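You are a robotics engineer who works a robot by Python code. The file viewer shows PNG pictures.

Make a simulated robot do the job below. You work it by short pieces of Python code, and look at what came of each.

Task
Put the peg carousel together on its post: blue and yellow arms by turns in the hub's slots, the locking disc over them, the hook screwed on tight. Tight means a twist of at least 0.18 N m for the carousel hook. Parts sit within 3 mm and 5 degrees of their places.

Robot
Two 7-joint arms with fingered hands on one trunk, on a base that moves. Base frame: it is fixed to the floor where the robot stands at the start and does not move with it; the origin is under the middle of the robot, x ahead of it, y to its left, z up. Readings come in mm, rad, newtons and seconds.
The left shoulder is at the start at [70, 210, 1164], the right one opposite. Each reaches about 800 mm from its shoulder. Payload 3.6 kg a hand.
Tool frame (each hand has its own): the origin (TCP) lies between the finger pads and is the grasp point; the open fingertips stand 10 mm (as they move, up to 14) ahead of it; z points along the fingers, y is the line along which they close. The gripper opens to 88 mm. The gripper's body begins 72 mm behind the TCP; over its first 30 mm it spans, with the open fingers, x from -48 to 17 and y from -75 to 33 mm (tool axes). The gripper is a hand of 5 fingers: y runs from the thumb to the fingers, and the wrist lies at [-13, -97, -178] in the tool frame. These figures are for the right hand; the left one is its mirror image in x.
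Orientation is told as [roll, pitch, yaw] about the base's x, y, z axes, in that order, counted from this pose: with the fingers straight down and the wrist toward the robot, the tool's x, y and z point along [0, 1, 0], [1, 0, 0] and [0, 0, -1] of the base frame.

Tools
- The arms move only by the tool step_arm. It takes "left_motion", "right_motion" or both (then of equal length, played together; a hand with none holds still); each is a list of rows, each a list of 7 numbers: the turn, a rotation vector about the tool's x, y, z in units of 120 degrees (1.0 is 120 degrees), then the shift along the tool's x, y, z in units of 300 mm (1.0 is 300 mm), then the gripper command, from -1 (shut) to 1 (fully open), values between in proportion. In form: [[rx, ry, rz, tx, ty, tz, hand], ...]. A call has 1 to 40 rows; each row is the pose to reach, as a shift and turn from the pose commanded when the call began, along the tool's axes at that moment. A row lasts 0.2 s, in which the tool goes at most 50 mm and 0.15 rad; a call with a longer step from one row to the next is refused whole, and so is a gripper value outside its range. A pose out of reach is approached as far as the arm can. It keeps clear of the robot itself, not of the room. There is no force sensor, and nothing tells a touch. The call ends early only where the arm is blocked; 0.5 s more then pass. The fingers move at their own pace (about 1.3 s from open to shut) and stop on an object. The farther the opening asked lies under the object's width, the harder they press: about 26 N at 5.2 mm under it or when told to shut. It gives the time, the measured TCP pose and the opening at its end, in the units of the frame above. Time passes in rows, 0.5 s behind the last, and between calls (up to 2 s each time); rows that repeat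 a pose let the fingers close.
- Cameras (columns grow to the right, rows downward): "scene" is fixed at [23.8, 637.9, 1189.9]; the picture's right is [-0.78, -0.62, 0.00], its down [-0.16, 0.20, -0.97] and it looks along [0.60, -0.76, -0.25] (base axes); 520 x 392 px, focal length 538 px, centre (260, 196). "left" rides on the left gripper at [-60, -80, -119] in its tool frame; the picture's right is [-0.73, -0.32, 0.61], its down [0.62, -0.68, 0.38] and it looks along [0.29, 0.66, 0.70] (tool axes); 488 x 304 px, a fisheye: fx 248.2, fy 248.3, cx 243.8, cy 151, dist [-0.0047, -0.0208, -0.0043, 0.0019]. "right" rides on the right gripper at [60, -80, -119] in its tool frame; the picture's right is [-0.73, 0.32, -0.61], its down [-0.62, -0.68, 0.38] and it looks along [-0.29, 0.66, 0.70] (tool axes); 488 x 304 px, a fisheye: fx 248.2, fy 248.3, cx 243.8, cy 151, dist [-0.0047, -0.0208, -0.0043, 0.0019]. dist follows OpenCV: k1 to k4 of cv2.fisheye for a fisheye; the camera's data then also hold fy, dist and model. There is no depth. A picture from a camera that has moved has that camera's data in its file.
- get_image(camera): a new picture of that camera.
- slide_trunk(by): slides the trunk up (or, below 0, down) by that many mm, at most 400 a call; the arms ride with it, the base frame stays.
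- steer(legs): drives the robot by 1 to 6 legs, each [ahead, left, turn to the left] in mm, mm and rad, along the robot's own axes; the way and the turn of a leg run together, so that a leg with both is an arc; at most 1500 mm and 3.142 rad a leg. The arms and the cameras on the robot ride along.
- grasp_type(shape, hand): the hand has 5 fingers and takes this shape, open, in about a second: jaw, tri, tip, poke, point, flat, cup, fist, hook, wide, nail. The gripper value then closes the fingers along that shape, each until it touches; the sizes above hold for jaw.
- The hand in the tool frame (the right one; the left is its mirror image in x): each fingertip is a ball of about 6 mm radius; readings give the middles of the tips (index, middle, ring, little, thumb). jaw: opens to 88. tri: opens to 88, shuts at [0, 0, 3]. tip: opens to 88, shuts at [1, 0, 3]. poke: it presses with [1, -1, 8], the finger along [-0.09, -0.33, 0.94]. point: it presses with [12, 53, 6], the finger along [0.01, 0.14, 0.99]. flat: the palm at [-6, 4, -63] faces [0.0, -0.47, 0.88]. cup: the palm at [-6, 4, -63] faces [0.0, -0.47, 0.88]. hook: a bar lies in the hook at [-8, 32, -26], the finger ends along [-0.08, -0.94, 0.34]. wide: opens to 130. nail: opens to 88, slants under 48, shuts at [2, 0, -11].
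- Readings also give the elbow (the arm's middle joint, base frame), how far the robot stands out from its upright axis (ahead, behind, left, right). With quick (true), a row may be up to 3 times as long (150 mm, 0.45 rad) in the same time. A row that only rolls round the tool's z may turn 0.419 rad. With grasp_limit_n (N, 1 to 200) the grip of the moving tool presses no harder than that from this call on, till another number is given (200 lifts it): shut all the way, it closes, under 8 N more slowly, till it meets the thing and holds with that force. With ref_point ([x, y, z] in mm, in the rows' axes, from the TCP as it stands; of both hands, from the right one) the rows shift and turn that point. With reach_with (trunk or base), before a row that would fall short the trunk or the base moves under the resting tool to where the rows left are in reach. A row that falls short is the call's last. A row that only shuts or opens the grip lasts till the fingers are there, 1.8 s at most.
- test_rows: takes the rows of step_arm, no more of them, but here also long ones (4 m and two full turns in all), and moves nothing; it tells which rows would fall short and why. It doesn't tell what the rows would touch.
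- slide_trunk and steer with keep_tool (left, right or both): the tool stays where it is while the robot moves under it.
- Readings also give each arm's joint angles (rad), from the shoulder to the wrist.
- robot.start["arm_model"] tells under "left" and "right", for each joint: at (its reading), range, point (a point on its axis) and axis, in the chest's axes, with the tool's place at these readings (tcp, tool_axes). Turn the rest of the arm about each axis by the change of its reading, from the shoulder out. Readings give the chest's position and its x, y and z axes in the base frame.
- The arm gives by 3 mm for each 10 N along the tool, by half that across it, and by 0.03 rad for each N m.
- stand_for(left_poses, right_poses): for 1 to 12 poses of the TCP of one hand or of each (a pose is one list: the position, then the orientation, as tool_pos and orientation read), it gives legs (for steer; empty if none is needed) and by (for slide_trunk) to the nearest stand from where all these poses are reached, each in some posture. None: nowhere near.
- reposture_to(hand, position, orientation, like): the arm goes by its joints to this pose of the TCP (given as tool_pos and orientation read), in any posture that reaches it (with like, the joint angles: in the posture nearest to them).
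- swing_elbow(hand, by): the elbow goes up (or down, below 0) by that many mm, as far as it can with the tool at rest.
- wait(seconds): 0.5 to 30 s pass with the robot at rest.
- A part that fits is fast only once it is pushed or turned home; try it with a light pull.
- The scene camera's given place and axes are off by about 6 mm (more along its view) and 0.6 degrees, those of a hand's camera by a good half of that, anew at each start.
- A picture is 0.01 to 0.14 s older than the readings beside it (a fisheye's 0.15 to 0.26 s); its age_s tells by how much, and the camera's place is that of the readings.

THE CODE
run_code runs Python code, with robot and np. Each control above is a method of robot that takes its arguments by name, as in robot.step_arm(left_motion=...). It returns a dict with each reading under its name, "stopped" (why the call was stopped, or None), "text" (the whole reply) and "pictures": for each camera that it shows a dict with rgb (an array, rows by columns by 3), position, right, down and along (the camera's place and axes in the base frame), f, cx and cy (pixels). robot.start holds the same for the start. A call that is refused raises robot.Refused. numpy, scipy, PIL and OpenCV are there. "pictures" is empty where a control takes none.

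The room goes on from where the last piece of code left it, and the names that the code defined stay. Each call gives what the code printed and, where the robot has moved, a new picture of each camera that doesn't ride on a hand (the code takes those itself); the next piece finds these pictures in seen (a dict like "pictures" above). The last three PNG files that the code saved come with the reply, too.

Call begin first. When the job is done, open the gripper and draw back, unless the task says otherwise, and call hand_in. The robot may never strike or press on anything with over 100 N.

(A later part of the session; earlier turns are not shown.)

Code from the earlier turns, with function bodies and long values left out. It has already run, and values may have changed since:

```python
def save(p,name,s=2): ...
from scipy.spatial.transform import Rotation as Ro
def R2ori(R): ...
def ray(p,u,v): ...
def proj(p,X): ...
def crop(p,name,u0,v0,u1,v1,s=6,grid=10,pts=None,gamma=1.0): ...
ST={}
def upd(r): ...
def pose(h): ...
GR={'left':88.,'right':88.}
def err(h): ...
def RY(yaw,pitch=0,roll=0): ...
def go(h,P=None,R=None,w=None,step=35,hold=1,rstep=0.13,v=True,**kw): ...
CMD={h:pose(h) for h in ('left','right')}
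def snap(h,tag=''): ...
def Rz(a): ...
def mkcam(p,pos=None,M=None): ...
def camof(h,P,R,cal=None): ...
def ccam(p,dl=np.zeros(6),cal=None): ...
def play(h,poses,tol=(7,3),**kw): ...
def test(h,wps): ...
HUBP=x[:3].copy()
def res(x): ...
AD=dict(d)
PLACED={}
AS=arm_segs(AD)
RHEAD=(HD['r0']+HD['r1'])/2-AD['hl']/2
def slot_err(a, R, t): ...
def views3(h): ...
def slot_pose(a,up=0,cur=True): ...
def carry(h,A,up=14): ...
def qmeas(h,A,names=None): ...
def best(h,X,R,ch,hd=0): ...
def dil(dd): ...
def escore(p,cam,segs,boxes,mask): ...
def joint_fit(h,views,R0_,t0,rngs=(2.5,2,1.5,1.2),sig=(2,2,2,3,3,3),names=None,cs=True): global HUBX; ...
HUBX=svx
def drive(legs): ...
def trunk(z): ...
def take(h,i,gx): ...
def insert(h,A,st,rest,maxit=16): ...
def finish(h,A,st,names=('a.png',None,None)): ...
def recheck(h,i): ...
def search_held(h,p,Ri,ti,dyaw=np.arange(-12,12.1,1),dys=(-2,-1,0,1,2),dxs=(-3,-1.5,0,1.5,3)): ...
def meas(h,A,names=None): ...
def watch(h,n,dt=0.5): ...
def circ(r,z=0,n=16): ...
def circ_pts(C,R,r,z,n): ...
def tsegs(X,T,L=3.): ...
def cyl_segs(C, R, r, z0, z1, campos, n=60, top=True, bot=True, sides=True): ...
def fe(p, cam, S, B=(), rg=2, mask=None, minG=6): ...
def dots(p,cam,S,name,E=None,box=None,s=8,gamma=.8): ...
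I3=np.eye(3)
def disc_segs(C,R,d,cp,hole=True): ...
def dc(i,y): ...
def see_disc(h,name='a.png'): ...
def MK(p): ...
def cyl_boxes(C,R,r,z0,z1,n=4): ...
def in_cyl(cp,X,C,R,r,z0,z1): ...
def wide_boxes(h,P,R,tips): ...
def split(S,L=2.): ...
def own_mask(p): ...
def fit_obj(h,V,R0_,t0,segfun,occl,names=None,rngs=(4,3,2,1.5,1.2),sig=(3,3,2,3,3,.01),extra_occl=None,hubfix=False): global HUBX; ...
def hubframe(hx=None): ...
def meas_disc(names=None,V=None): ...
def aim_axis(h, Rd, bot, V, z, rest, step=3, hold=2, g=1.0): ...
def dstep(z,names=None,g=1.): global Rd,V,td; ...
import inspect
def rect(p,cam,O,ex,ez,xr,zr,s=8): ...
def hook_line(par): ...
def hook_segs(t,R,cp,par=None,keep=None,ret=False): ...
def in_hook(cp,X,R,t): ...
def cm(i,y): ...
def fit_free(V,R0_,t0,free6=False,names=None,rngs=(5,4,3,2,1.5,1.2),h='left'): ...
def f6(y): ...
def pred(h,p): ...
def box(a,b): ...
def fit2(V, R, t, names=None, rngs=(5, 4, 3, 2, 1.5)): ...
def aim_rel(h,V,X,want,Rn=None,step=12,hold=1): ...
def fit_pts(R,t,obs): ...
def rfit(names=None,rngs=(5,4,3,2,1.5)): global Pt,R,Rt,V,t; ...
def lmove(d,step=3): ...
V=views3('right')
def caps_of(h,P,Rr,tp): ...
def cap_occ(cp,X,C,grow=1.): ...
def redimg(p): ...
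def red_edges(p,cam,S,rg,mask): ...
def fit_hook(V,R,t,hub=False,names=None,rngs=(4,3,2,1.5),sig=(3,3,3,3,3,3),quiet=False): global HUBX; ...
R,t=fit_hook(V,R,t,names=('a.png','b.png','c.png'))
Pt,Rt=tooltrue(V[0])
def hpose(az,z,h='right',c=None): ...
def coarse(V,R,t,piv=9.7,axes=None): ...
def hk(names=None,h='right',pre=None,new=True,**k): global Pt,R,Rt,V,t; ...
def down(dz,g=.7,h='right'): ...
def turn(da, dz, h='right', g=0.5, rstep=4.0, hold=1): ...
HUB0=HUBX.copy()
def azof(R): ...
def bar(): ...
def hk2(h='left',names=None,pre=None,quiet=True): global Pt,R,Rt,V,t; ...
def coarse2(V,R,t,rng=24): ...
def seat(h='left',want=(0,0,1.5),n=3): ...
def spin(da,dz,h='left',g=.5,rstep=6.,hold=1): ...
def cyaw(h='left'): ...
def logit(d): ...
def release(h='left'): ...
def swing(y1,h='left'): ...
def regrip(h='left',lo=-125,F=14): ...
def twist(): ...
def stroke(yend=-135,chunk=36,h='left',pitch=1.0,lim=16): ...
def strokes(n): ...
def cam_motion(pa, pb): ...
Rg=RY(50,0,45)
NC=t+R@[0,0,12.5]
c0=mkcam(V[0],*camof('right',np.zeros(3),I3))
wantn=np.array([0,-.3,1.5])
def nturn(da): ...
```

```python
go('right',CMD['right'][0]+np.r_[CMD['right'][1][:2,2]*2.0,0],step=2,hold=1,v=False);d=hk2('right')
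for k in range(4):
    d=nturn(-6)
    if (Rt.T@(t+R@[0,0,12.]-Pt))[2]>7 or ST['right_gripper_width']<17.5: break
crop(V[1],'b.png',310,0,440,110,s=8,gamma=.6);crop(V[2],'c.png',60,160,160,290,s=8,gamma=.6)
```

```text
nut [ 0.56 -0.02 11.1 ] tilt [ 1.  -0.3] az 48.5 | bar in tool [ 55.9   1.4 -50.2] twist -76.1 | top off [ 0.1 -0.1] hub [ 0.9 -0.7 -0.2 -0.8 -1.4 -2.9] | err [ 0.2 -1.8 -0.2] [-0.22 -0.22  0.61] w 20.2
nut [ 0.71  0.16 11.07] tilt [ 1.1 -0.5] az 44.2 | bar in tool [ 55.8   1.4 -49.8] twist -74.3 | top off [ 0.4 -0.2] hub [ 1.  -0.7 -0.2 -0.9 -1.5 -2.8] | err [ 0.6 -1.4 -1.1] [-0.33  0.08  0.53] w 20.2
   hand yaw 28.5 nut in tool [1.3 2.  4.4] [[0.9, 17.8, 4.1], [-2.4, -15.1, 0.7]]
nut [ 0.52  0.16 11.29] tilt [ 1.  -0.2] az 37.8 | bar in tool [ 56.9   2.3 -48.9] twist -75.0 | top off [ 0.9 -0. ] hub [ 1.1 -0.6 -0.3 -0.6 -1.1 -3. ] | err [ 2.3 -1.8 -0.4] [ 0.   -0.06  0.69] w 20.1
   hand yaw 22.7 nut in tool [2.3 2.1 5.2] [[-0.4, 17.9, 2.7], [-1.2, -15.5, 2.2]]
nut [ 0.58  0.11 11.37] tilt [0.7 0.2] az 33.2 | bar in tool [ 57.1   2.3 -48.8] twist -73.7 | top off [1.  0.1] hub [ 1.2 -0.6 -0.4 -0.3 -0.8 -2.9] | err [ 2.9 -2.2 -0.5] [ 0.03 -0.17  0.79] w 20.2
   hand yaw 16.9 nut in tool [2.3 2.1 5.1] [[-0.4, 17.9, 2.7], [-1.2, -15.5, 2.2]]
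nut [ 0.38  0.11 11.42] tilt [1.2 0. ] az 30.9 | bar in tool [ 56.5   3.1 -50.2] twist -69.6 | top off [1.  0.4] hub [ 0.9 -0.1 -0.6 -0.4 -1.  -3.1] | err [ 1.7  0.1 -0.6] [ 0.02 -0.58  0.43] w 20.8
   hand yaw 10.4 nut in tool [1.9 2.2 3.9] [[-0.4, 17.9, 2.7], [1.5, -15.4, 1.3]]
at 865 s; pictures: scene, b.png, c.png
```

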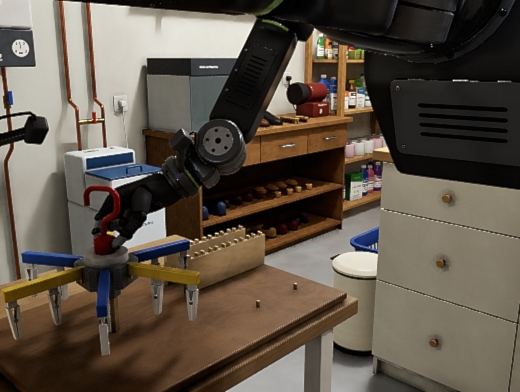

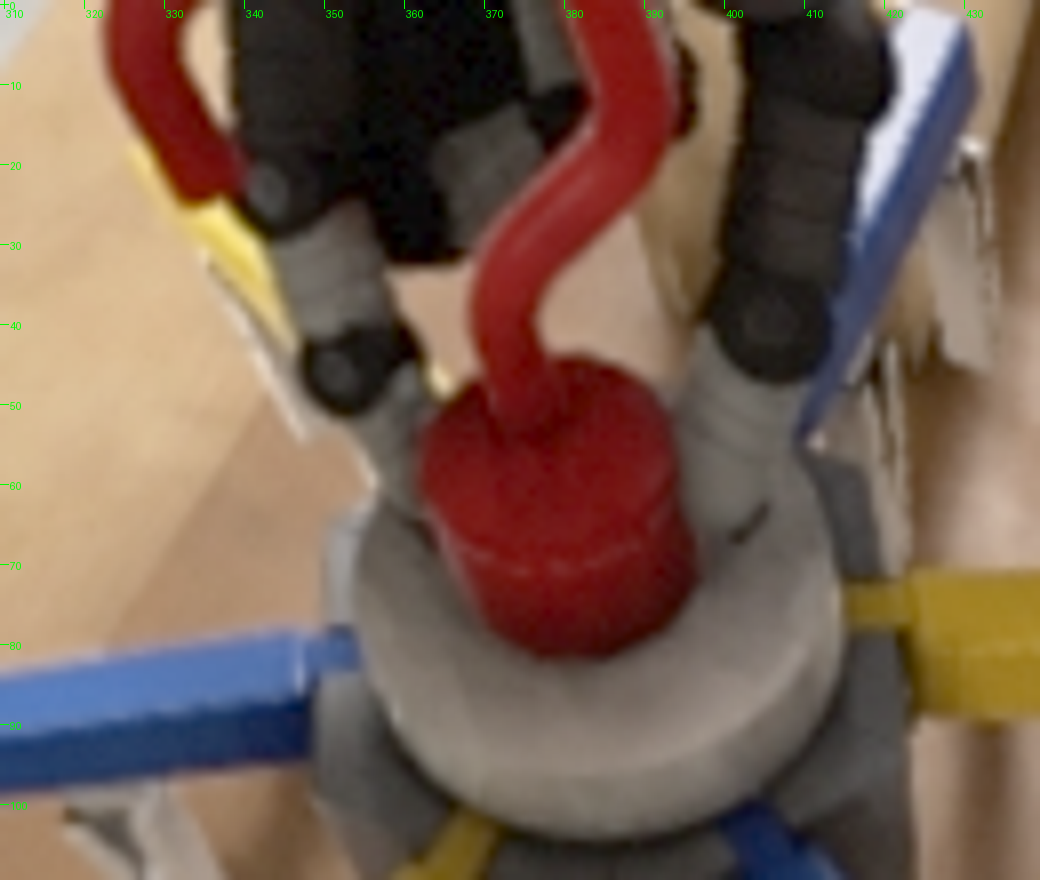

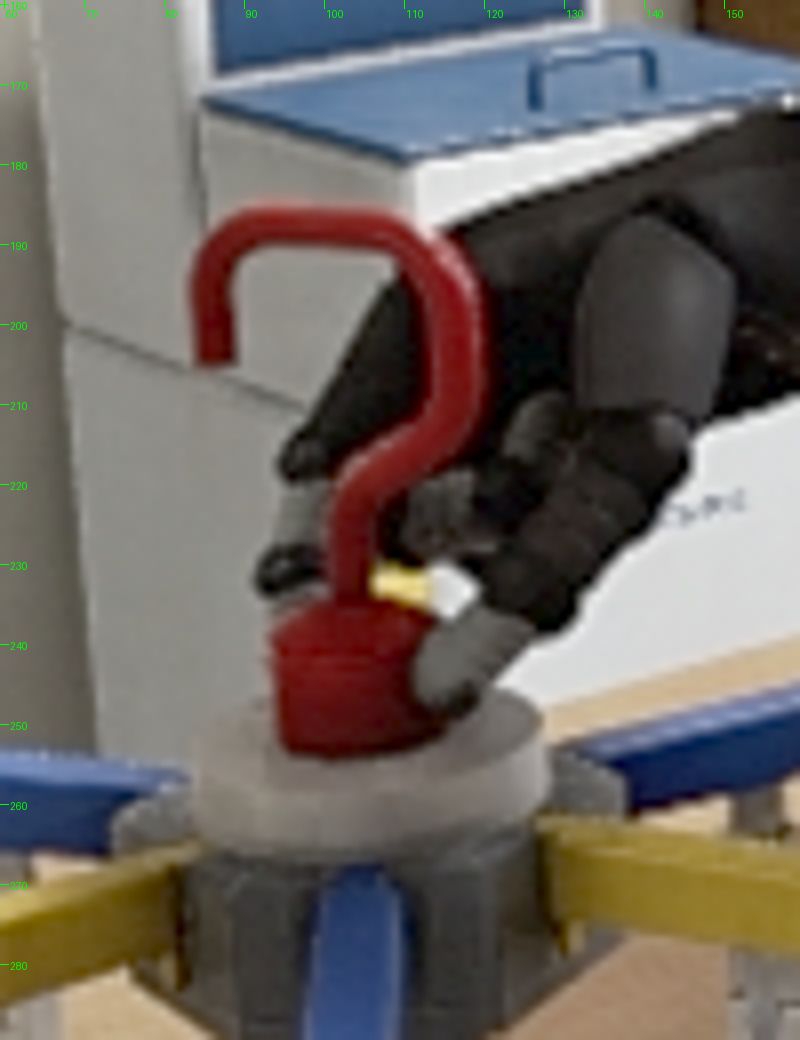

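```python
pa=snap('right');oa=pose('right');qa=np.array(ST['right_joint angles'])
go('right',w=50,hold=3)
pb=snap('right');ob=pose('right');print(ob[0]-oa[0],Ro.from_matrix(ob[1]@oa[1].T).as_rotvec()*1000,(np.array(ST['right_joint angles'])-qa)*1000)
x=cam_motion(pa,pb);d=hk2('right',names=('a.png','b.png','c.png'))
```

```text
right at [617.8 226.6 945.8] [44.98 -0.23  9.97] err [-0.46  2.62 -0.4 ] [ 0.02 -0.23 -0.03] w 48.6
[-2.2  2.5  0.2] [-0.08  6.08 -7.99] [ 2. -7.  0.  0. 13.  0.  2.]
   pts 206 med 0.166 shift [-1.75  3.34  0.19] rot mrad [-1.16  4.49 -7.25] sd 0.29 -> torque 0.242
nut [ 0.65  0.31 11.28] tilt [ 0.6 -0.2] az 32.8 | bar in tool [ 53.6   3.6 -52.2] twist -67.3 | top off [ 0.4 -0.2] hub [ 0.5 -0.2 -0.4 -0.2 -0.7 -2.3] | err [-0.5  2.6 -0.4] [ 0.02 -0.23 -0.03] w 48.6
at 867 s; pictures: scene, a.png, b.png, c.png
```

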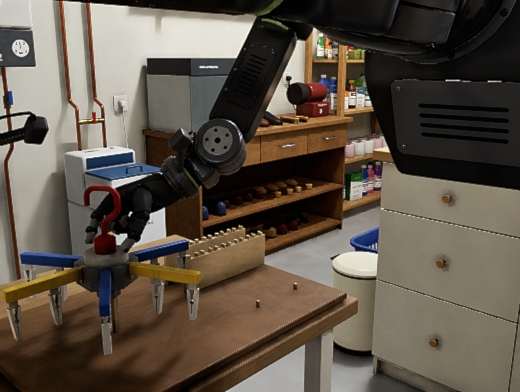

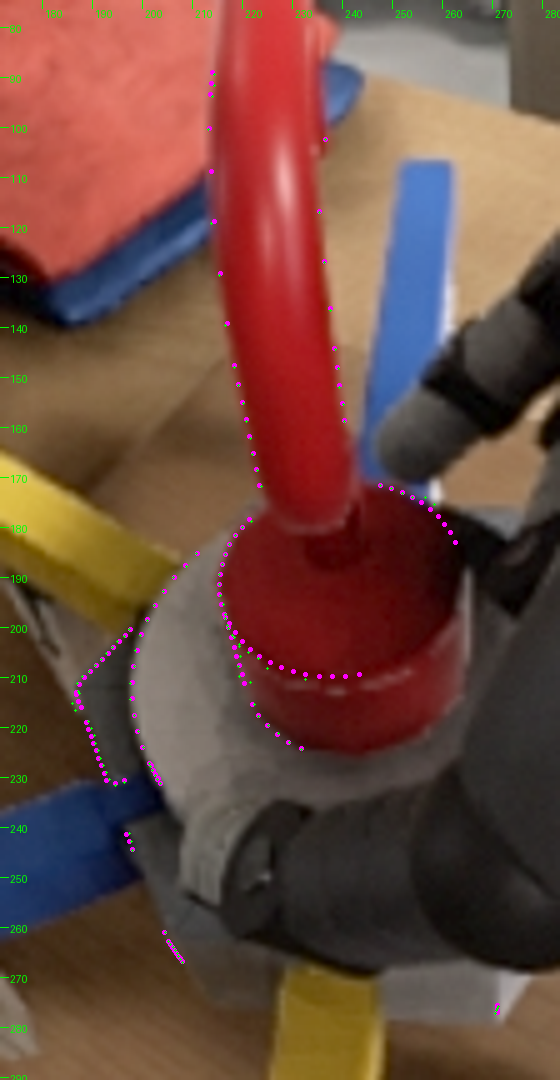

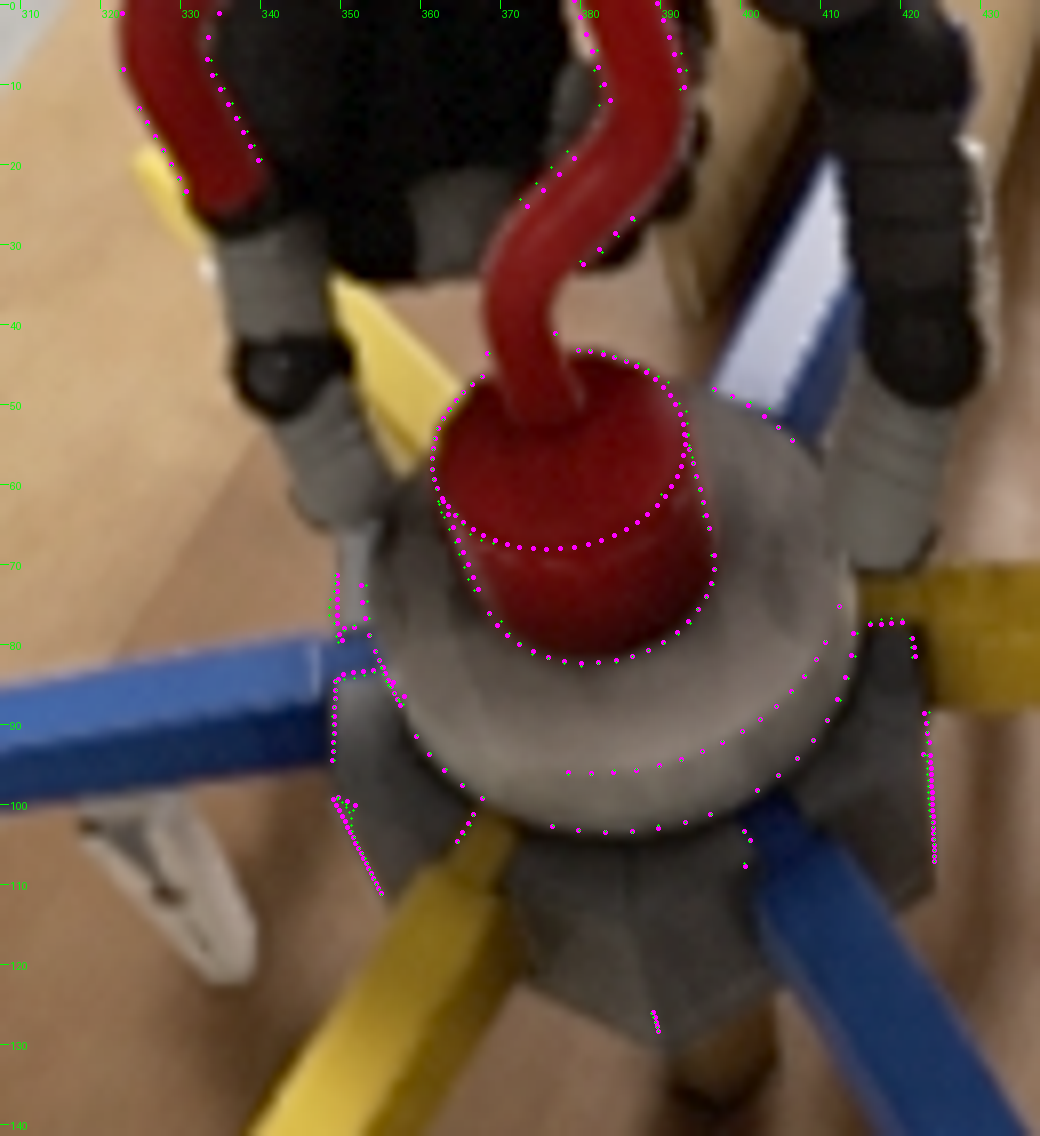

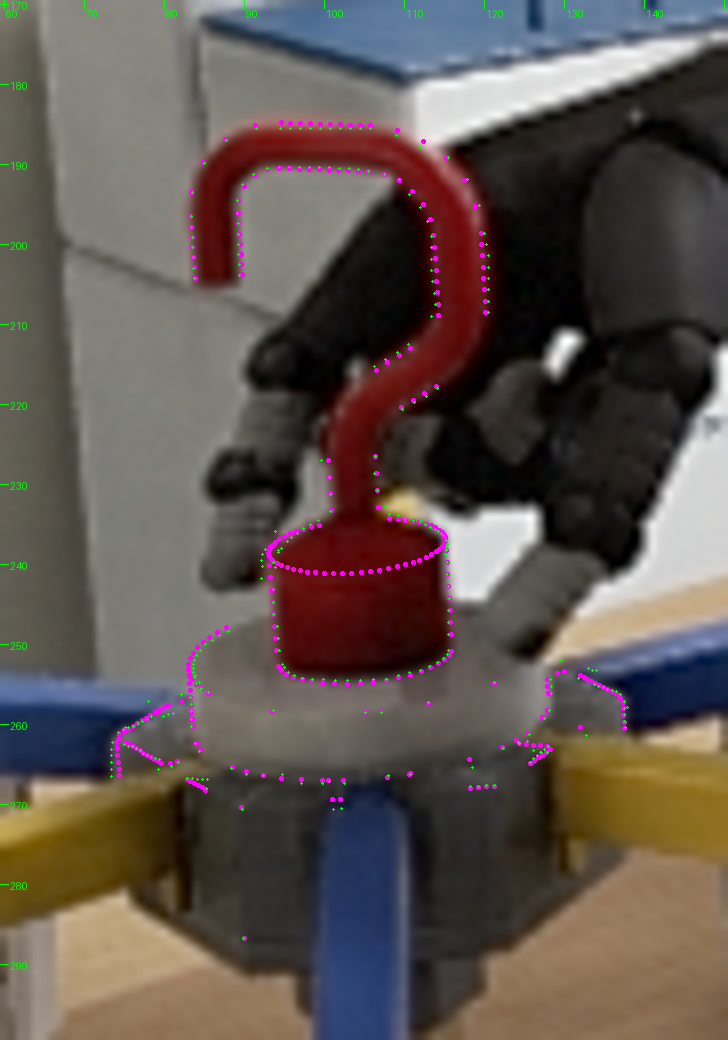

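```python
def orbit(da,h='right'):
    Pc,Rc=CMD[h];rel=Pt-t;n=max(1,int(np.ceil(abs(da)/6)))
    play(h,[(Pc+Rz(da*k/n)@rel-rel,Rz(da*k/n)@Rc,GR[h]) for k in range(1,n+1)])
orbit(33);d=hk2('right')
wantn=np.array([-.8,0,-1.])
for k in range(4):
    aim_rel('right',V,t+R@[0,0,12.5],wantn,step=4,hold=2);d=hk2('right');e=Rt.T@(t+R@[0,0,12.5]-Pt);print('   nut in tool',e)
    if np.abs(e-wantn).max()<1.1: break
go('right',w=33,hold=0,v=False);go('right',w=16,hold=3,v=False,grasp_limit_n=200)
d=hk2('right');print('   nut in tool',Rt.T@(t+R@[0,0,12.]-Pt),V[0]['tips'][[0,4]].tolist())
def nturn(da):
    h='right';Pc,Rc=CMD[h];rel=Pt-t;n=max(1,int(np.ceil(abs(da)/3)));ps=[]
    for k in range(1,n+1):
        Q=Rz(da*k/n);ps.append((Pc+Q@rel-rel,Q@Rc,GR[h]))
    play(h,ps+[ps[-1]]*2);d=hk2(h,pre=(R@Rz(da*.5),t));print('   hand yaw',round(np.degrees(R2ori(Rt))[2],1),'hook on hub',round(azof(R)-HUBX[5],1),'nut in tool',(Rt.T@(t+R@[0,0,12.]-Pt)).round(1),V[0]['tips'][[0,4]].tolist());return d
for k in range(5):
    d=nturn(-7)
    if (Rt.T@(t+R@[0,0,12.]-Pt))[2]>6.5 or ST['right_gripper_width']<17.5 or err('right')[1][2]>1.0: break
crop(V[1],'b.png',310,0,440,110,s=8,gamma=.6);crop(V[2],'c.png',60,160,160,290,s=8,gamma=.6)
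```

```text
nut [ 0.46  0.42 11.36] tilt [ 0.7 -0.1] az 32.9 | bar in tool [ 54.4   2.1 -53. ] twist 79.7 | top off [ 0.5 -0.3] hub [ 0.5 -0.2 -0.5  0.1 -0.6 -2.1] | err [-1.1  1.9 -0.1] [-0.3   0.03  0.2 ] w 48.6
nut [ 0.47  0.66 11.75] tilt [0.1 0.2] az 32.6 | bar in tool [ 52.4  -1.  -56.5] twist 79.3 | top off [ 0.3 -0. ] hub [ 0.3 -0.3 -0.6  0.2 -0.2 -3.2] | err [ 1.   5.2 -1.2] [-0.26 -0.01  0.2 ] w 48.6
   nut in tool [-1.41 -0.65 -2.27]
nut [ 0.41  0.67 11.77] tilt [-0.  0.] az 32.9 | bar in tool [ 52.9  -0.6 -55.9] twist 79.6 | top off [ 0.2 -0.2] hub [ 0.3 -0.2 -0.6  0.2 -0.1 -3. ] | err [-0.2  3.7 -0.8] [-0.26 -0.01  0.2 ] w 48.6
   nut in tool [-0.83 -0.07 -1.56]
nut [ 0.37  0.09 11.38] tilt [ 0.7 -0.1] az 31.0 | bar in tool [ 52.4   0.2 -55.4] twist 77.7 | top off [ 0.6 -0.3] hub [ 0.6 -0.1 -0.4 -0.1 -0.6 -3.2] | err [-0.2  4.  -1. ] [-0.26 -0.01  0.32] w 20.1
   nut in tool [-1.64  0.4  -0.76] [[0.1, 17.6, 3.2], [0.2, -17.3, 1.9]]
nut [ 0.64  0.04 11.06] tilt [0.9 0. ] az 30.4 | bar in tool [ 51.8   0.8 -54.8] twist 83.8 | top off [ 1.  -0.3] hub [ 0.8 -0.3 -0.4 -0.1 -0.8 -3.8] | err [-0.6  3.9 -0.5] [-0.29  0.07  0.5 ] w 20.4
   hand yaw 36.6 hook on hub 34.2 nut in tool [-2.4  0.9 -0.3] [[0.1, 17.6, 3.2], [-2.4, -17.0, 1.2]]
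nut [ 0.43  0.08 11.24] tilt [ 1.2 -0.1] az 31.0 | bar in tool [ 51.8   1.3 -56.8] twist -88.6 | top off [ 1.3 -0.7] hub [ 0.9 -0.4 -0.4 -0.  -0.8 -3. ] | err [-0.2  4.8 -1.6] [-0.01 -0.14  0.62] w 20.3
   hand yaw 29.6 hook on hub 33.9 nut in tool [-2.2  0.7 -2.2] [[0.9, 16.6, 3.0], [1.1, -16.1, 1.9]]
nut [ 0.33  0.45 11.41] tilt [ 1.  -0.3] az 31.1 | bar in tool [ 50.3   2.  -56.8] twist -81.8 | top off [ 1.3 -1.6] hub [ 0.9 -0.5 -0.4  0.4 -0.6 -2.7] | err [-2.   5.1 -0.9] [-0.2  -0.33  0.8 ] w 20.4
   hand yaw 22.8 hook on hub 33.7 nut in tool [-3.   1.8 -1.4] [[1.2, 16.8, 4.1], [-0.2, -15.8, 2.1]]
nut [ 0.42  0.24 11.38] tilt [0.9 0.4] az 30.5 | bar in tool [ 50.    2.1 -57. ] twist -75.2 | top off [ 1.4 -1.4] hub [ 1.1 -0.7 -0.4  0.7 -0.6 -2.9] | err [-1.2  4.5 -1.7] [-0.13 -0.04  0.64] w 19.8
   hand yaw 15.7 hook on hub 33.4 nut in tool [-3.8  1.9 -2.1] [[2.6, 16.0, 4.3], [0.4, -14.4, 1.7]]
SHORT (array([-3.94,  6.59, -1.12]), array([-0.04,  0.11,  1.4 ]))
right [617.6 232.6 945. ] [44.98  0.11  9.4 ] w 19.2 q [ 1.85 -0.08 -2.55  1.67  2.85  0.51  0.47] el [ 486.2  -84.8 1298.1] chest [121.8, 91.3, 1238.6]
Traceback (most recent call last):
  File "code150", line 18, in <module>
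    d=nturn(-7)
  File "code150", line 16, in nturn
    play(h,ps+[ps[-1]]*2);d=hk2(h,pre=(R@Rz(da*.5),t));print('   hand yaw',round(np.degrees(R2ori(Rt))[2],1),'hook on hub',round(azof(R)-HUBX[5],1),'nut in tool',(Rt.T@(t+R@[0,0,12.]-Pt)).round(1),V[0]['tips'][[0,4]].tolist());return d
    ~~~~^^^^^^^^^^^^^^^^^
  File "code19", line 13, in play
    print('SHORT',e); show(h); CMD[h]=pose(h); raise Short()
                                               ^^^^^^^^^^^^^
Short
at 881 s; pictures: scene
```

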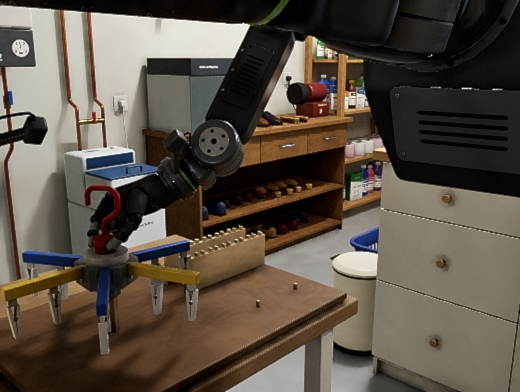

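```python
Pm,Rm=CMD['right'];CMD['right']=(Pm-np.array([-3.94,6.59,-1.12]),Ro.from_rotvec(-np.radians([-0.04,0.11,1.4])).as_matrix()@Rm)
d=hk2('right');print('hook on hub',azof(R)-HUBX[5],'nut in tool',(Rt.T@(t+R@[0,0,12.]-Pt)).round(1),V[0]['tips'][[0,4]].tolist())
crop(V[1],'a.png',310,0,440,110,s=8,gamma=.6)
pa=V[0];oa=pose('right');qa=np.array(ST['right_joint angles'])
go('right',w=52,hold=3)
pb=snap('right');ob=pose('right');print(ob[0]-oa[0],Ro.from_matrix(ob[1]@oa[1].T).as_rotvec()*1000,(np.array(ST['right_joint angles'])-qa)*1000)
x=cam_motion(pa,pb);d=hk2('right',names=(None,'b.png','c.png'));print('hook on hub',azof(R)-HUBX[5])
```

```text
nut [ 0.43  0.14 11.1 ] tilt [ 1. -0.] az 29.3 | bar in tool [ 49.3   2.3 -57.9] twist -70.1 | top off [ 1.5 -1.3] hub [ 1.1 -0.7 -0.3  0.2 -0.6 -3.7] | err [-3.9  6.6 -1.1] [-0.04  0.11  1.4 ] w 19.2
hook on hub 32.97416789708103 nut in tool [-4.7  2.1 -3.2] [[0.9, 16.3, 4.2], [0.4, -14.4, 1.7]]
right at [621.  229.4 944.2] [44.86  0.11  8.19] err [-0.54  3.39 -1.92] [-0.15  0.09  0.2 ] w 51.2
[ 3.4 -3.2 -0.8] [ -1.98  -0.31 -21.  ] [ 5. -7. -9.  7. 23. 16. -2.]
   pts 225 med 0.151 shift [ 2.28 -0.39 -1.04] rot mrad [ -1.46  -0.87 -19.57] sd 0.25 -> torque 0.652
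nut [ 0.48  0.4  11.24] tilt [ 0.4 -0.2] az 31.8 | bar in tool [ 52.1   0.9 -55.1] twist -66.5 | top off [ 0.9 -0.6] hub [ 0.8 -0.7 -0.3 -0.1 -0.3 -1.5] | err [-0.5  3.4 -1.9] [-0.15  0.09  0.2 ] w 51.2
hook on hub 33.30271536896155
at 883 s; pictures: scene, a.png, b.png, c.png
```

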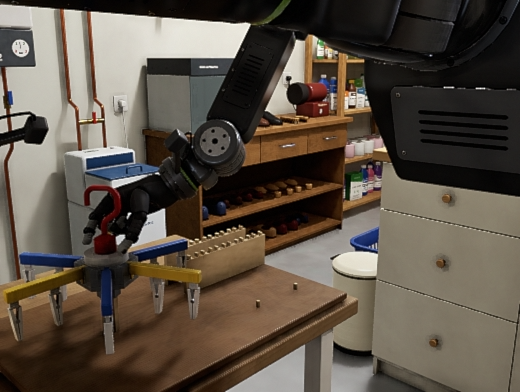

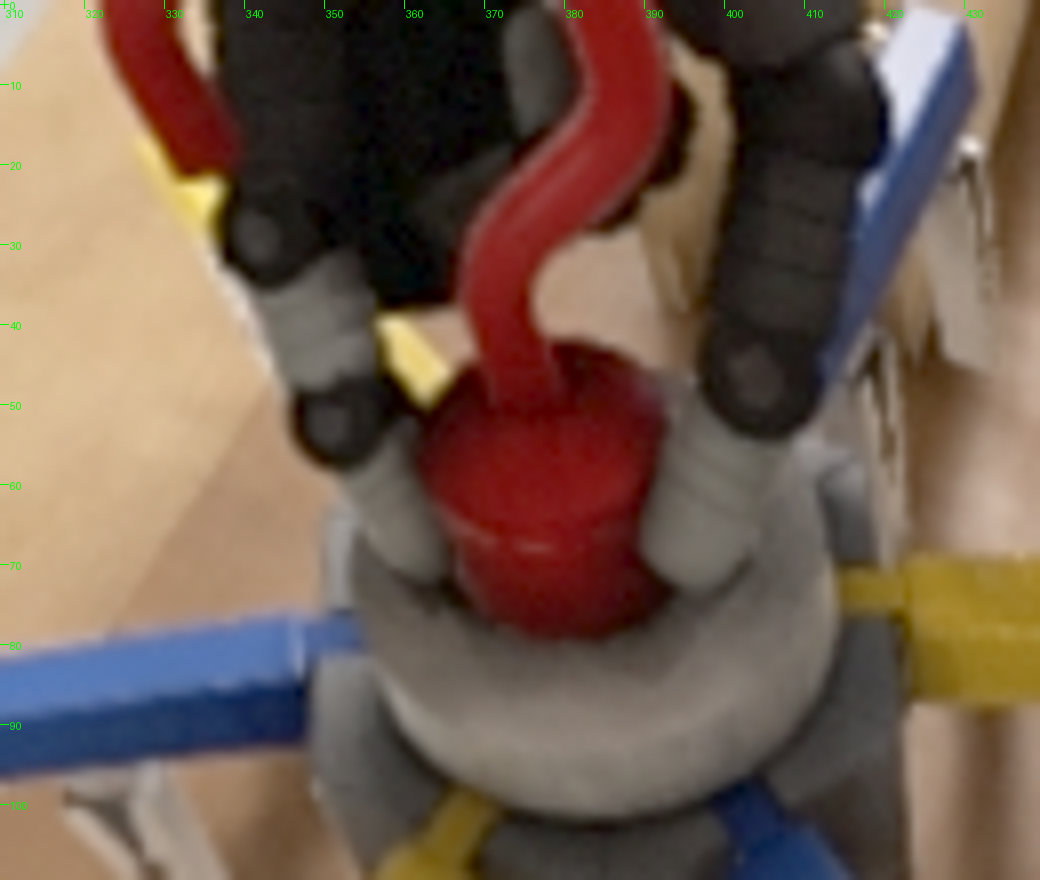

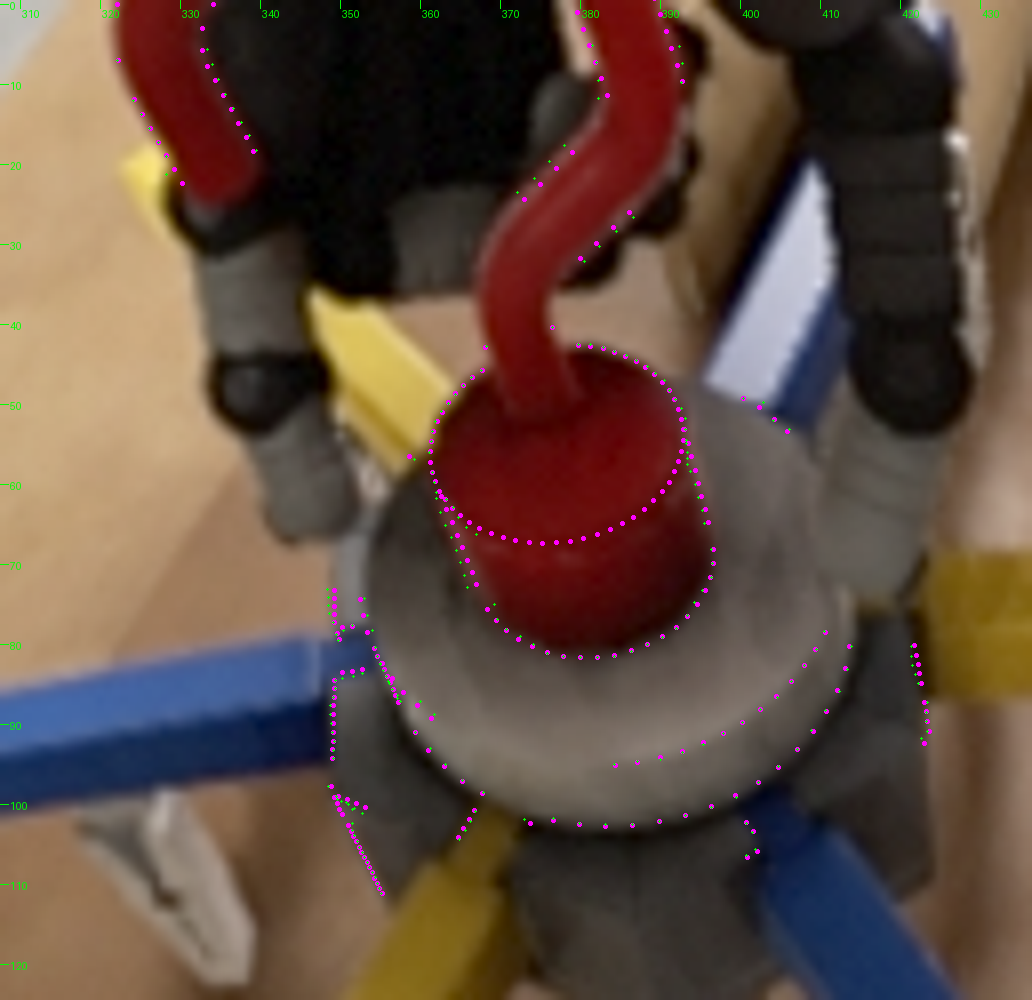

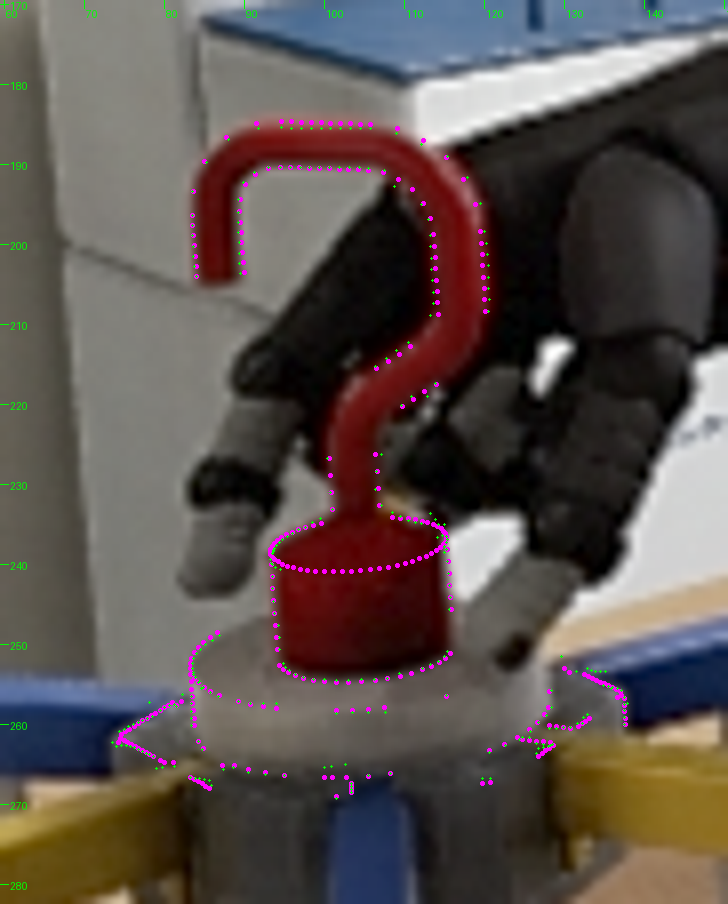

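```python
Rc=CMD['right'][1]
go('right',CMD['right'][0]-Rc[:,2]*50,step=8,hold=0)
go('right',CMD['right'][0]-Rc[:,2]*70,step=20,hold=0)
upd(robot.grasp_type(shape='tri',hand='right'));GR['right']=88
go('right',HUBP+[70,-165,95],RY(50),w=40,hold=2)
go('left',HUBP+[15,165,100],RY(-35),hold=2)
d=hk2('right',quiet=False)
for p,nm in zip(V,('a.png','b.png')): save(p,nm)
crop(V[2],'c.png',0,170,220,370,s=5,gamma=.7)
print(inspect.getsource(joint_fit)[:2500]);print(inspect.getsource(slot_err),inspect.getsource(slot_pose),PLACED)
```

```text
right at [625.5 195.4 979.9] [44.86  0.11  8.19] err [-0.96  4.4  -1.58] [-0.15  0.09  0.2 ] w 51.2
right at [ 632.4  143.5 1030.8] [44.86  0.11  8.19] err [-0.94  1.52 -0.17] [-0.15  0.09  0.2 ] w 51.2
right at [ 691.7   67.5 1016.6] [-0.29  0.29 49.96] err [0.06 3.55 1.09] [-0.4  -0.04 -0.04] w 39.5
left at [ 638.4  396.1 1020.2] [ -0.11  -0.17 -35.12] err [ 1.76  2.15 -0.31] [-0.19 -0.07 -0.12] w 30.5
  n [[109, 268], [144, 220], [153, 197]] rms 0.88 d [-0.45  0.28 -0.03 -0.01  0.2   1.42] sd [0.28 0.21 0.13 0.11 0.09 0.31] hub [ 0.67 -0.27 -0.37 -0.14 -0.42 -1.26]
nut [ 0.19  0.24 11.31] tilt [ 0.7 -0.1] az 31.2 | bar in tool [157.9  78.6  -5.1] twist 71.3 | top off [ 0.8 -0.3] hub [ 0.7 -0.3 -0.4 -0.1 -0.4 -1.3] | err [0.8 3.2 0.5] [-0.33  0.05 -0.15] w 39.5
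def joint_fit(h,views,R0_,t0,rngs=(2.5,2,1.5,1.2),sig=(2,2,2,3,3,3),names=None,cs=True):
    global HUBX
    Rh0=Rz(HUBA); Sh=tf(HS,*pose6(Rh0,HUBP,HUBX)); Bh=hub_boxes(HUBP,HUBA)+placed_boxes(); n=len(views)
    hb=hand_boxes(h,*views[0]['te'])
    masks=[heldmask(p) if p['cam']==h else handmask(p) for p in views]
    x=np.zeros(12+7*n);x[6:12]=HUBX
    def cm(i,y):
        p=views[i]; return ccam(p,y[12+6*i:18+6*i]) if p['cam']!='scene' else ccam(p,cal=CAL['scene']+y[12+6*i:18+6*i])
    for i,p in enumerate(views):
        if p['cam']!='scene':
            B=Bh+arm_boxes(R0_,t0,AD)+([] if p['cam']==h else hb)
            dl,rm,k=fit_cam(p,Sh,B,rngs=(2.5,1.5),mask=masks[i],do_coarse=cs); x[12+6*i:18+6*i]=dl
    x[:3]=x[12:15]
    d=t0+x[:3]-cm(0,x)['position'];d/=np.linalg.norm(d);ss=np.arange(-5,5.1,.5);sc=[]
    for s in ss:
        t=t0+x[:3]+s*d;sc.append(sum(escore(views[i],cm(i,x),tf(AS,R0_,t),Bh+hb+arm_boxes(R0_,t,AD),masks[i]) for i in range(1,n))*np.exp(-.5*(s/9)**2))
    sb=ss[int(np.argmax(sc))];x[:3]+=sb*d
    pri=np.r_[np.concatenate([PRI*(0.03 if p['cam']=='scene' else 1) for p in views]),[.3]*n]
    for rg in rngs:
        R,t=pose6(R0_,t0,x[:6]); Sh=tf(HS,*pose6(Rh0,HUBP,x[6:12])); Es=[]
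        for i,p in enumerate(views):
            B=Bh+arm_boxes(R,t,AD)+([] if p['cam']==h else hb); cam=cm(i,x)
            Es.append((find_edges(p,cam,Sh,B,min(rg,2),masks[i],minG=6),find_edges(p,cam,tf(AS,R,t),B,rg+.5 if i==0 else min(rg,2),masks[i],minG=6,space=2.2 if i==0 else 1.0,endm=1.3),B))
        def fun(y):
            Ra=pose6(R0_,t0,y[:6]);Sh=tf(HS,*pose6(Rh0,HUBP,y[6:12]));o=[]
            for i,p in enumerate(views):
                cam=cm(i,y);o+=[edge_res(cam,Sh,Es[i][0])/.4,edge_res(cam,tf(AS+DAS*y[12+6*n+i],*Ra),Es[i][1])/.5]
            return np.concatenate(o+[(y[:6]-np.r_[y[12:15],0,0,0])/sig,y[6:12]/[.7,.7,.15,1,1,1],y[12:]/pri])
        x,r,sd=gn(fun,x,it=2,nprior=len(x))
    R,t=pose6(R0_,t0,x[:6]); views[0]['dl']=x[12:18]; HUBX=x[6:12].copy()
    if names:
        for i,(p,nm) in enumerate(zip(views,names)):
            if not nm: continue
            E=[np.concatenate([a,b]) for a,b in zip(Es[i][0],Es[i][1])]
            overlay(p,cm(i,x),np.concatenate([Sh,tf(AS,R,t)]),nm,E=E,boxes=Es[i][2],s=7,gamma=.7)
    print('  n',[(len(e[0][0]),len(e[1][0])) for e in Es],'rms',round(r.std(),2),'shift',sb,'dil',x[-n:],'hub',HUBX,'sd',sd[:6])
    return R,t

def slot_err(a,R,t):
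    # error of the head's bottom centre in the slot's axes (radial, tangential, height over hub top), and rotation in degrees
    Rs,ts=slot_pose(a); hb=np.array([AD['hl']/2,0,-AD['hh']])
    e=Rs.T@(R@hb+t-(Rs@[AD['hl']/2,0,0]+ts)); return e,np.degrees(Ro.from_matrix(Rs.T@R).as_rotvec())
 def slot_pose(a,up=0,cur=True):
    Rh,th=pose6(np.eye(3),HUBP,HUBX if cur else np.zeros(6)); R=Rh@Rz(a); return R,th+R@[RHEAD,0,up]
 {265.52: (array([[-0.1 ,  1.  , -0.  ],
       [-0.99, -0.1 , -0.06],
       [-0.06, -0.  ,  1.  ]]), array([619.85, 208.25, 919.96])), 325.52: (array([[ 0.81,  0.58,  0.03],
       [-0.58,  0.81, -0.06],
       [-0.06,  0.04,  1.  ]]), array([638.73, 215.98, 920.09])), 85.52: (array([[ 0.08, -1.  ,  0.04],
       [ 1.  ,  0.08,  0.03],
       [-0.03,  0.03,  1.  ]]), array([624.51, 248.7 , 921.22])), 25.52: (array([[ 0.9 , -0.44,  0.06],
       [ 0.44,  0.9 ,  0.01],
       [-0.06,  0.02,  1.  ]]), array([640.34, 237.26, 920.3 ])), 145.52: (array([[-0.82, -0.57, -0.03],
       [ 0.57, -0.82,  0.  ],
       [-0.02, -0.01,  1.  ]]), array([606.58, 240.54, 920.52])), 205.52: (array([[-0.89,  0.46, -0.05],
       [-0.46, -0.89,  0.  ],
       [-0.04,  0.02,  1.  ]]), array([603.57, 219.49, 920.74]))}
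at 890 s; pictures: scene, a.png, b.png, c.png
```

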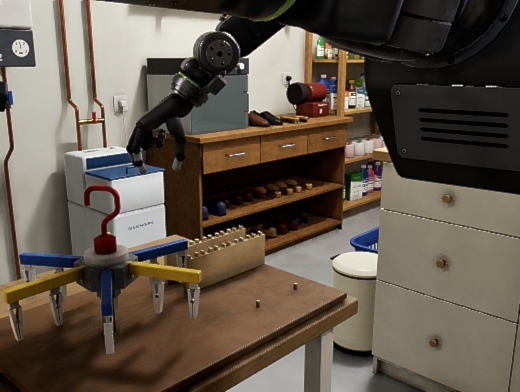

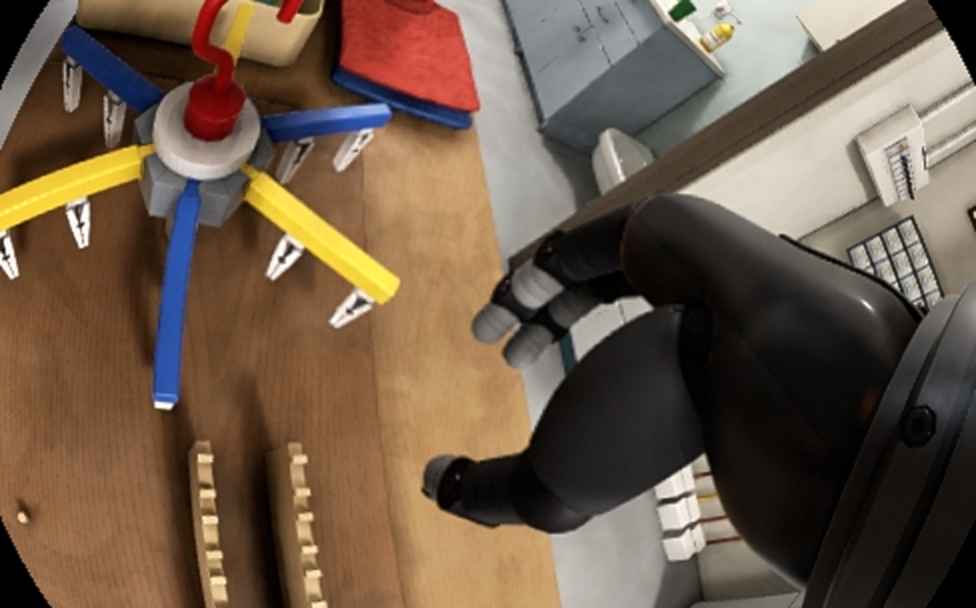

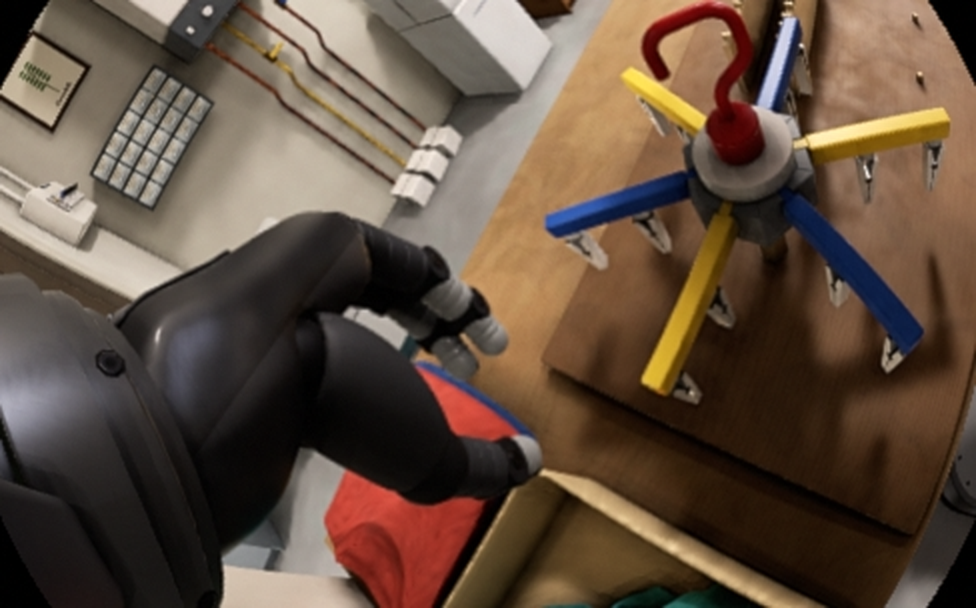

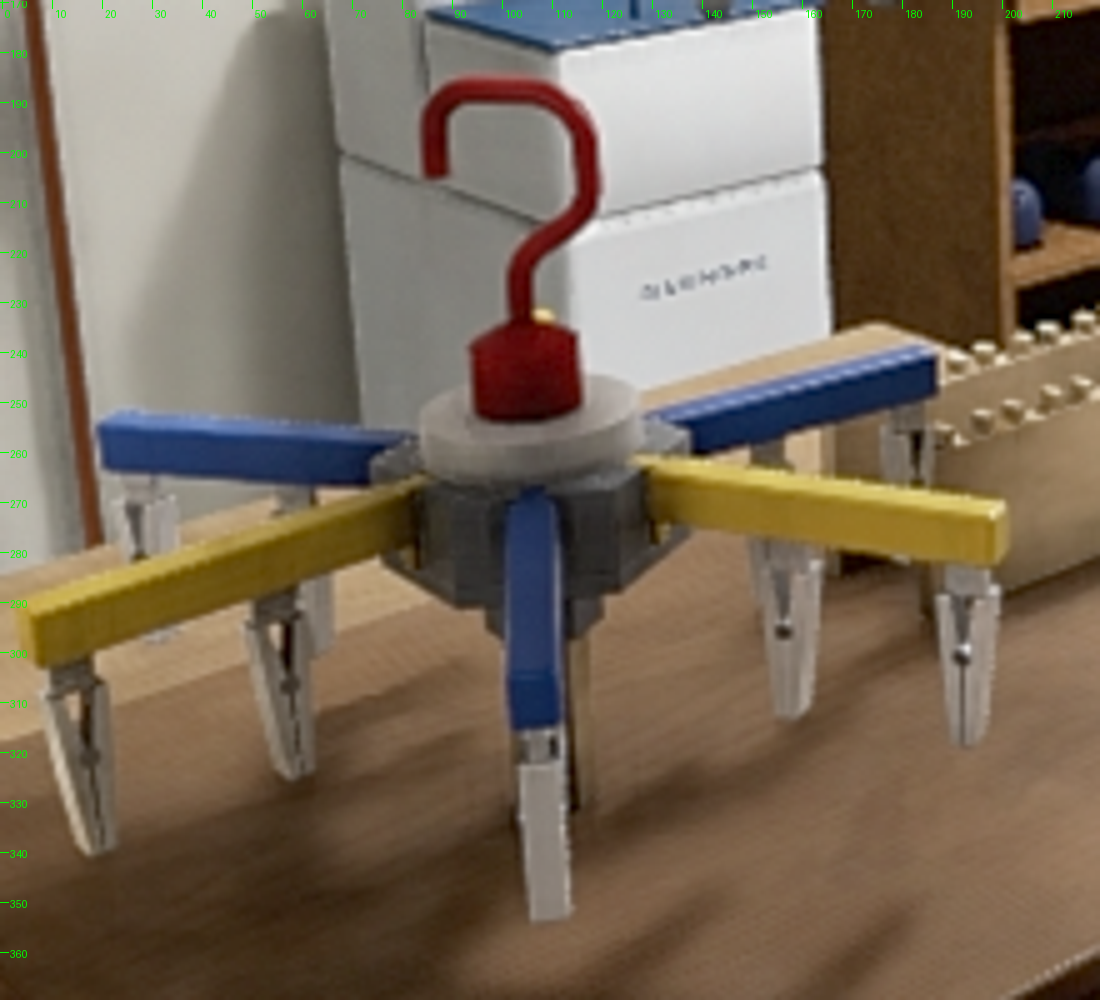

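```python
hx=HUBX.copy()
for A in sorted(PLACED):
    HUBX=hx.copy()
    Ra,ta=joint_fit('right',V,*slot_pose(A,0),sig=(1,1,1,2,2,2),cs=False);print('arm',A,*slot_err(A,Ra,ta))
HUBX=hx
```

```text
n [(148, 93), (93, 156), (73, 119)] rms 0.79 shift 3.5 dil [-0.29 -0.56 -0.42] hub [-0.33  0.18 -0.07 -0.33 -0.02 -1.34] sd [0.38 0.29 0.22 0.67 0.34 0.15]
arm 25.52 [ -0.29  -0.2  -19.2 ] [-1.84  2.04  0.04]
  n [(146, 20), (94, 142), (73, 88)] rms 0.81 shift 1.0 dil [ 0.01  0.   -0.18] hub [-0.38  0.18 -0.08 -0.37  0.06 -1.41] sd [0.43 0.24 0.41 0.34 0.76 0.22]
arm 85.52 [  0.95  -0.88 -20.34] [-1.01  0.94  0.3 ]
  n [(148, 33), (91, 93), (72, 56)] rms 0.83 shift 0.5 dil [-0.16 -0.11 -0.07] hub [-0.27  0.25 -0.06 -0.32  0.01 -1.33] sd [0.36 0.32 0.44 0.81 0.63 0.14]
arm 145.52 [  0.85  -0.51 -20.24] [1.55 1.08 0.22]
  n [(142, 66), (91, 213), (68, 216)] rms 0.7 shift 1.0 dil [-0.68 -0.26  0.09] hub [-0.27  0.32 -0.08 -0.28 -0.07 -1.38] sd [0.3  0.28 0.19 0.38 0.2  0.14]
arm 205.52 [  0.39  -0.98 -19.76] [-2.75  1.57 -0.15]
  n [(146, 156), (93, 135), (72, 162)] rms 0.78 shift 1.0 dil [ 0.15 -0.42 -0.24] hub [-0.28  0.2  -0.09 -0.28 -0.02 -1.41] sd [0.32 0.29 0.2  0.13 0.35 0.1 ]
arm 265.52 [ -1.04   0.16 -20.23] [-0.39  1.78 -0.19]
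  n [(147, 133), (90, 130), (71, 9)] rms 0.79 shift 1.0 dil [ 0.07 -0.15  0.02] hub [-0.22  0.19 -0.06 -0.29 -0.1  -1.33] sd [0.37 0.31 0.25 0.43 0.34 0.12]
arm 325.52 [  0.09   0.76 -20.3 ] [ 4.24  2.01 -0.08]
at 890 s; pictures: none, as the robot has not moved
```

```python
print(AD,RHEAD,AS.min((0,1)),AS.max((0,1)))
go('right',HUBP+[150,-110,60],RY(75),hold=2)
Va=views3('right');R,t=fit_hook(Va,R,t,hub=True)
print(test('right',[(HUBP+[150,-110,60],RY(75)),(HUBP+[140,-30,70],RY(100)),(HUBP+[120,0,70],RY(110))]))
save(Va[0],'a.png')
```

```text
{'hl': np.float64(7.158125721714741), 'hw': np.float64(14.43343937019939), 'hh': 19.8, 'nl': np.float64(11.034419144312475), 'nw': np.float64(6.416712760967042), 'nh': 19.8, 'bw': np.float64(11.325613119983032), 'bh': np.float64(14.814705001518952), 'L': np.float64(115.34407489854881), 'dz': 0.3} 20.06213727159622 [  0.    -7.22 -19.8 ] [115.34   7.22   0.  ]
right at [772.1 123.7 978.4] [-0.11  0.06 74.83] err [ 0.46  4.75 -2.11] [-0.09 -0.1  -0.17] w 39.5
  n [[70, 292], [143, 200], [152, 167]] rms 0.99 d [-0.08  0.15  0.23 -0.04 -0.09  0.6 ] sd [0.29 0.22 0.13 0.13 0.13 0.46] hub [ 0.62 -0.2  -0.33 -0.02 -0.52 -0.93]
right hand would fall short: row 2, 3 (row 2: the arm is stretched; short by 67.0 mm and 0.367 rad; no clear posture reaches the last pose from here; it does with the base 200.0 mm ahead and 0.0 to the left; with reach_with the robot looks for a place from which the rows are in reach)
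right fingertips at the last pose, as now bent (base frame): [[726.0, 254.0, 987.0], [739.0, 258.0, 988.0], [763.0, 233.0, 1037.0], [772.0, 235.0, 1043.0], [751.0, 206.0, 989.0]]
at 893 s; pictures: scene, a.png
```

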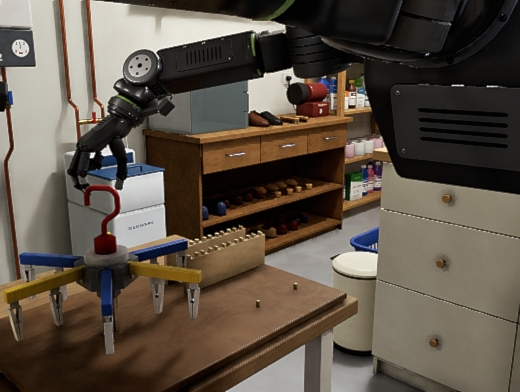

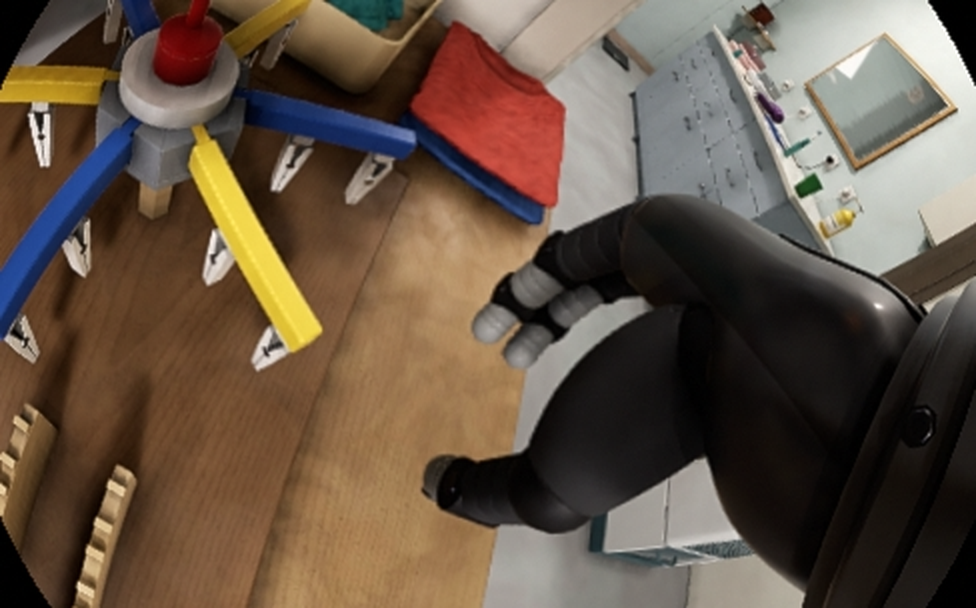

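```python
hx=HUBX.copy();Rs,ts=slot_pose(325.52,0)
def ov(p,nm,bx):
    c_=ccam(p,p['dl']);P=[ts+Rs@[r_-RHEAD,0,z] for r_ in (70,122) for z in range(-20,-76,-5)]
    crop(p,nm,*bx,s=9,gamma=.8,pts=proj(c_,np.array(P)))
ov(Va[0],'a.png',(90,95,180,195));ov(V[0],'b.png',(120,95,215,175))
Ra,ta=joint_fit('right',[Va[0],V[0],V[1],Va[2]],*slot_pose(325.52,0),sig=(1,1,1,2,2,2),cs=False);print(*slot_err(325.52,Ra,ta));HUBX=hx
```

```text
n [(143, 121), (141, 200), (93, 134), (60, 8)] rms 0.79 shift 0.0 dil [ 0.12  0.15 -0.14  0.13] hub [-0.05  0.47 -0.05 -0.36  0.1  -1.29] sd [0.32 0.28 0.23 0.5  0.38 0.1 ]
[  0.02   0.51 -20.06] [ 3.8   1.95 -0.06]
at 893 s; pictures: a.png, b.png
```

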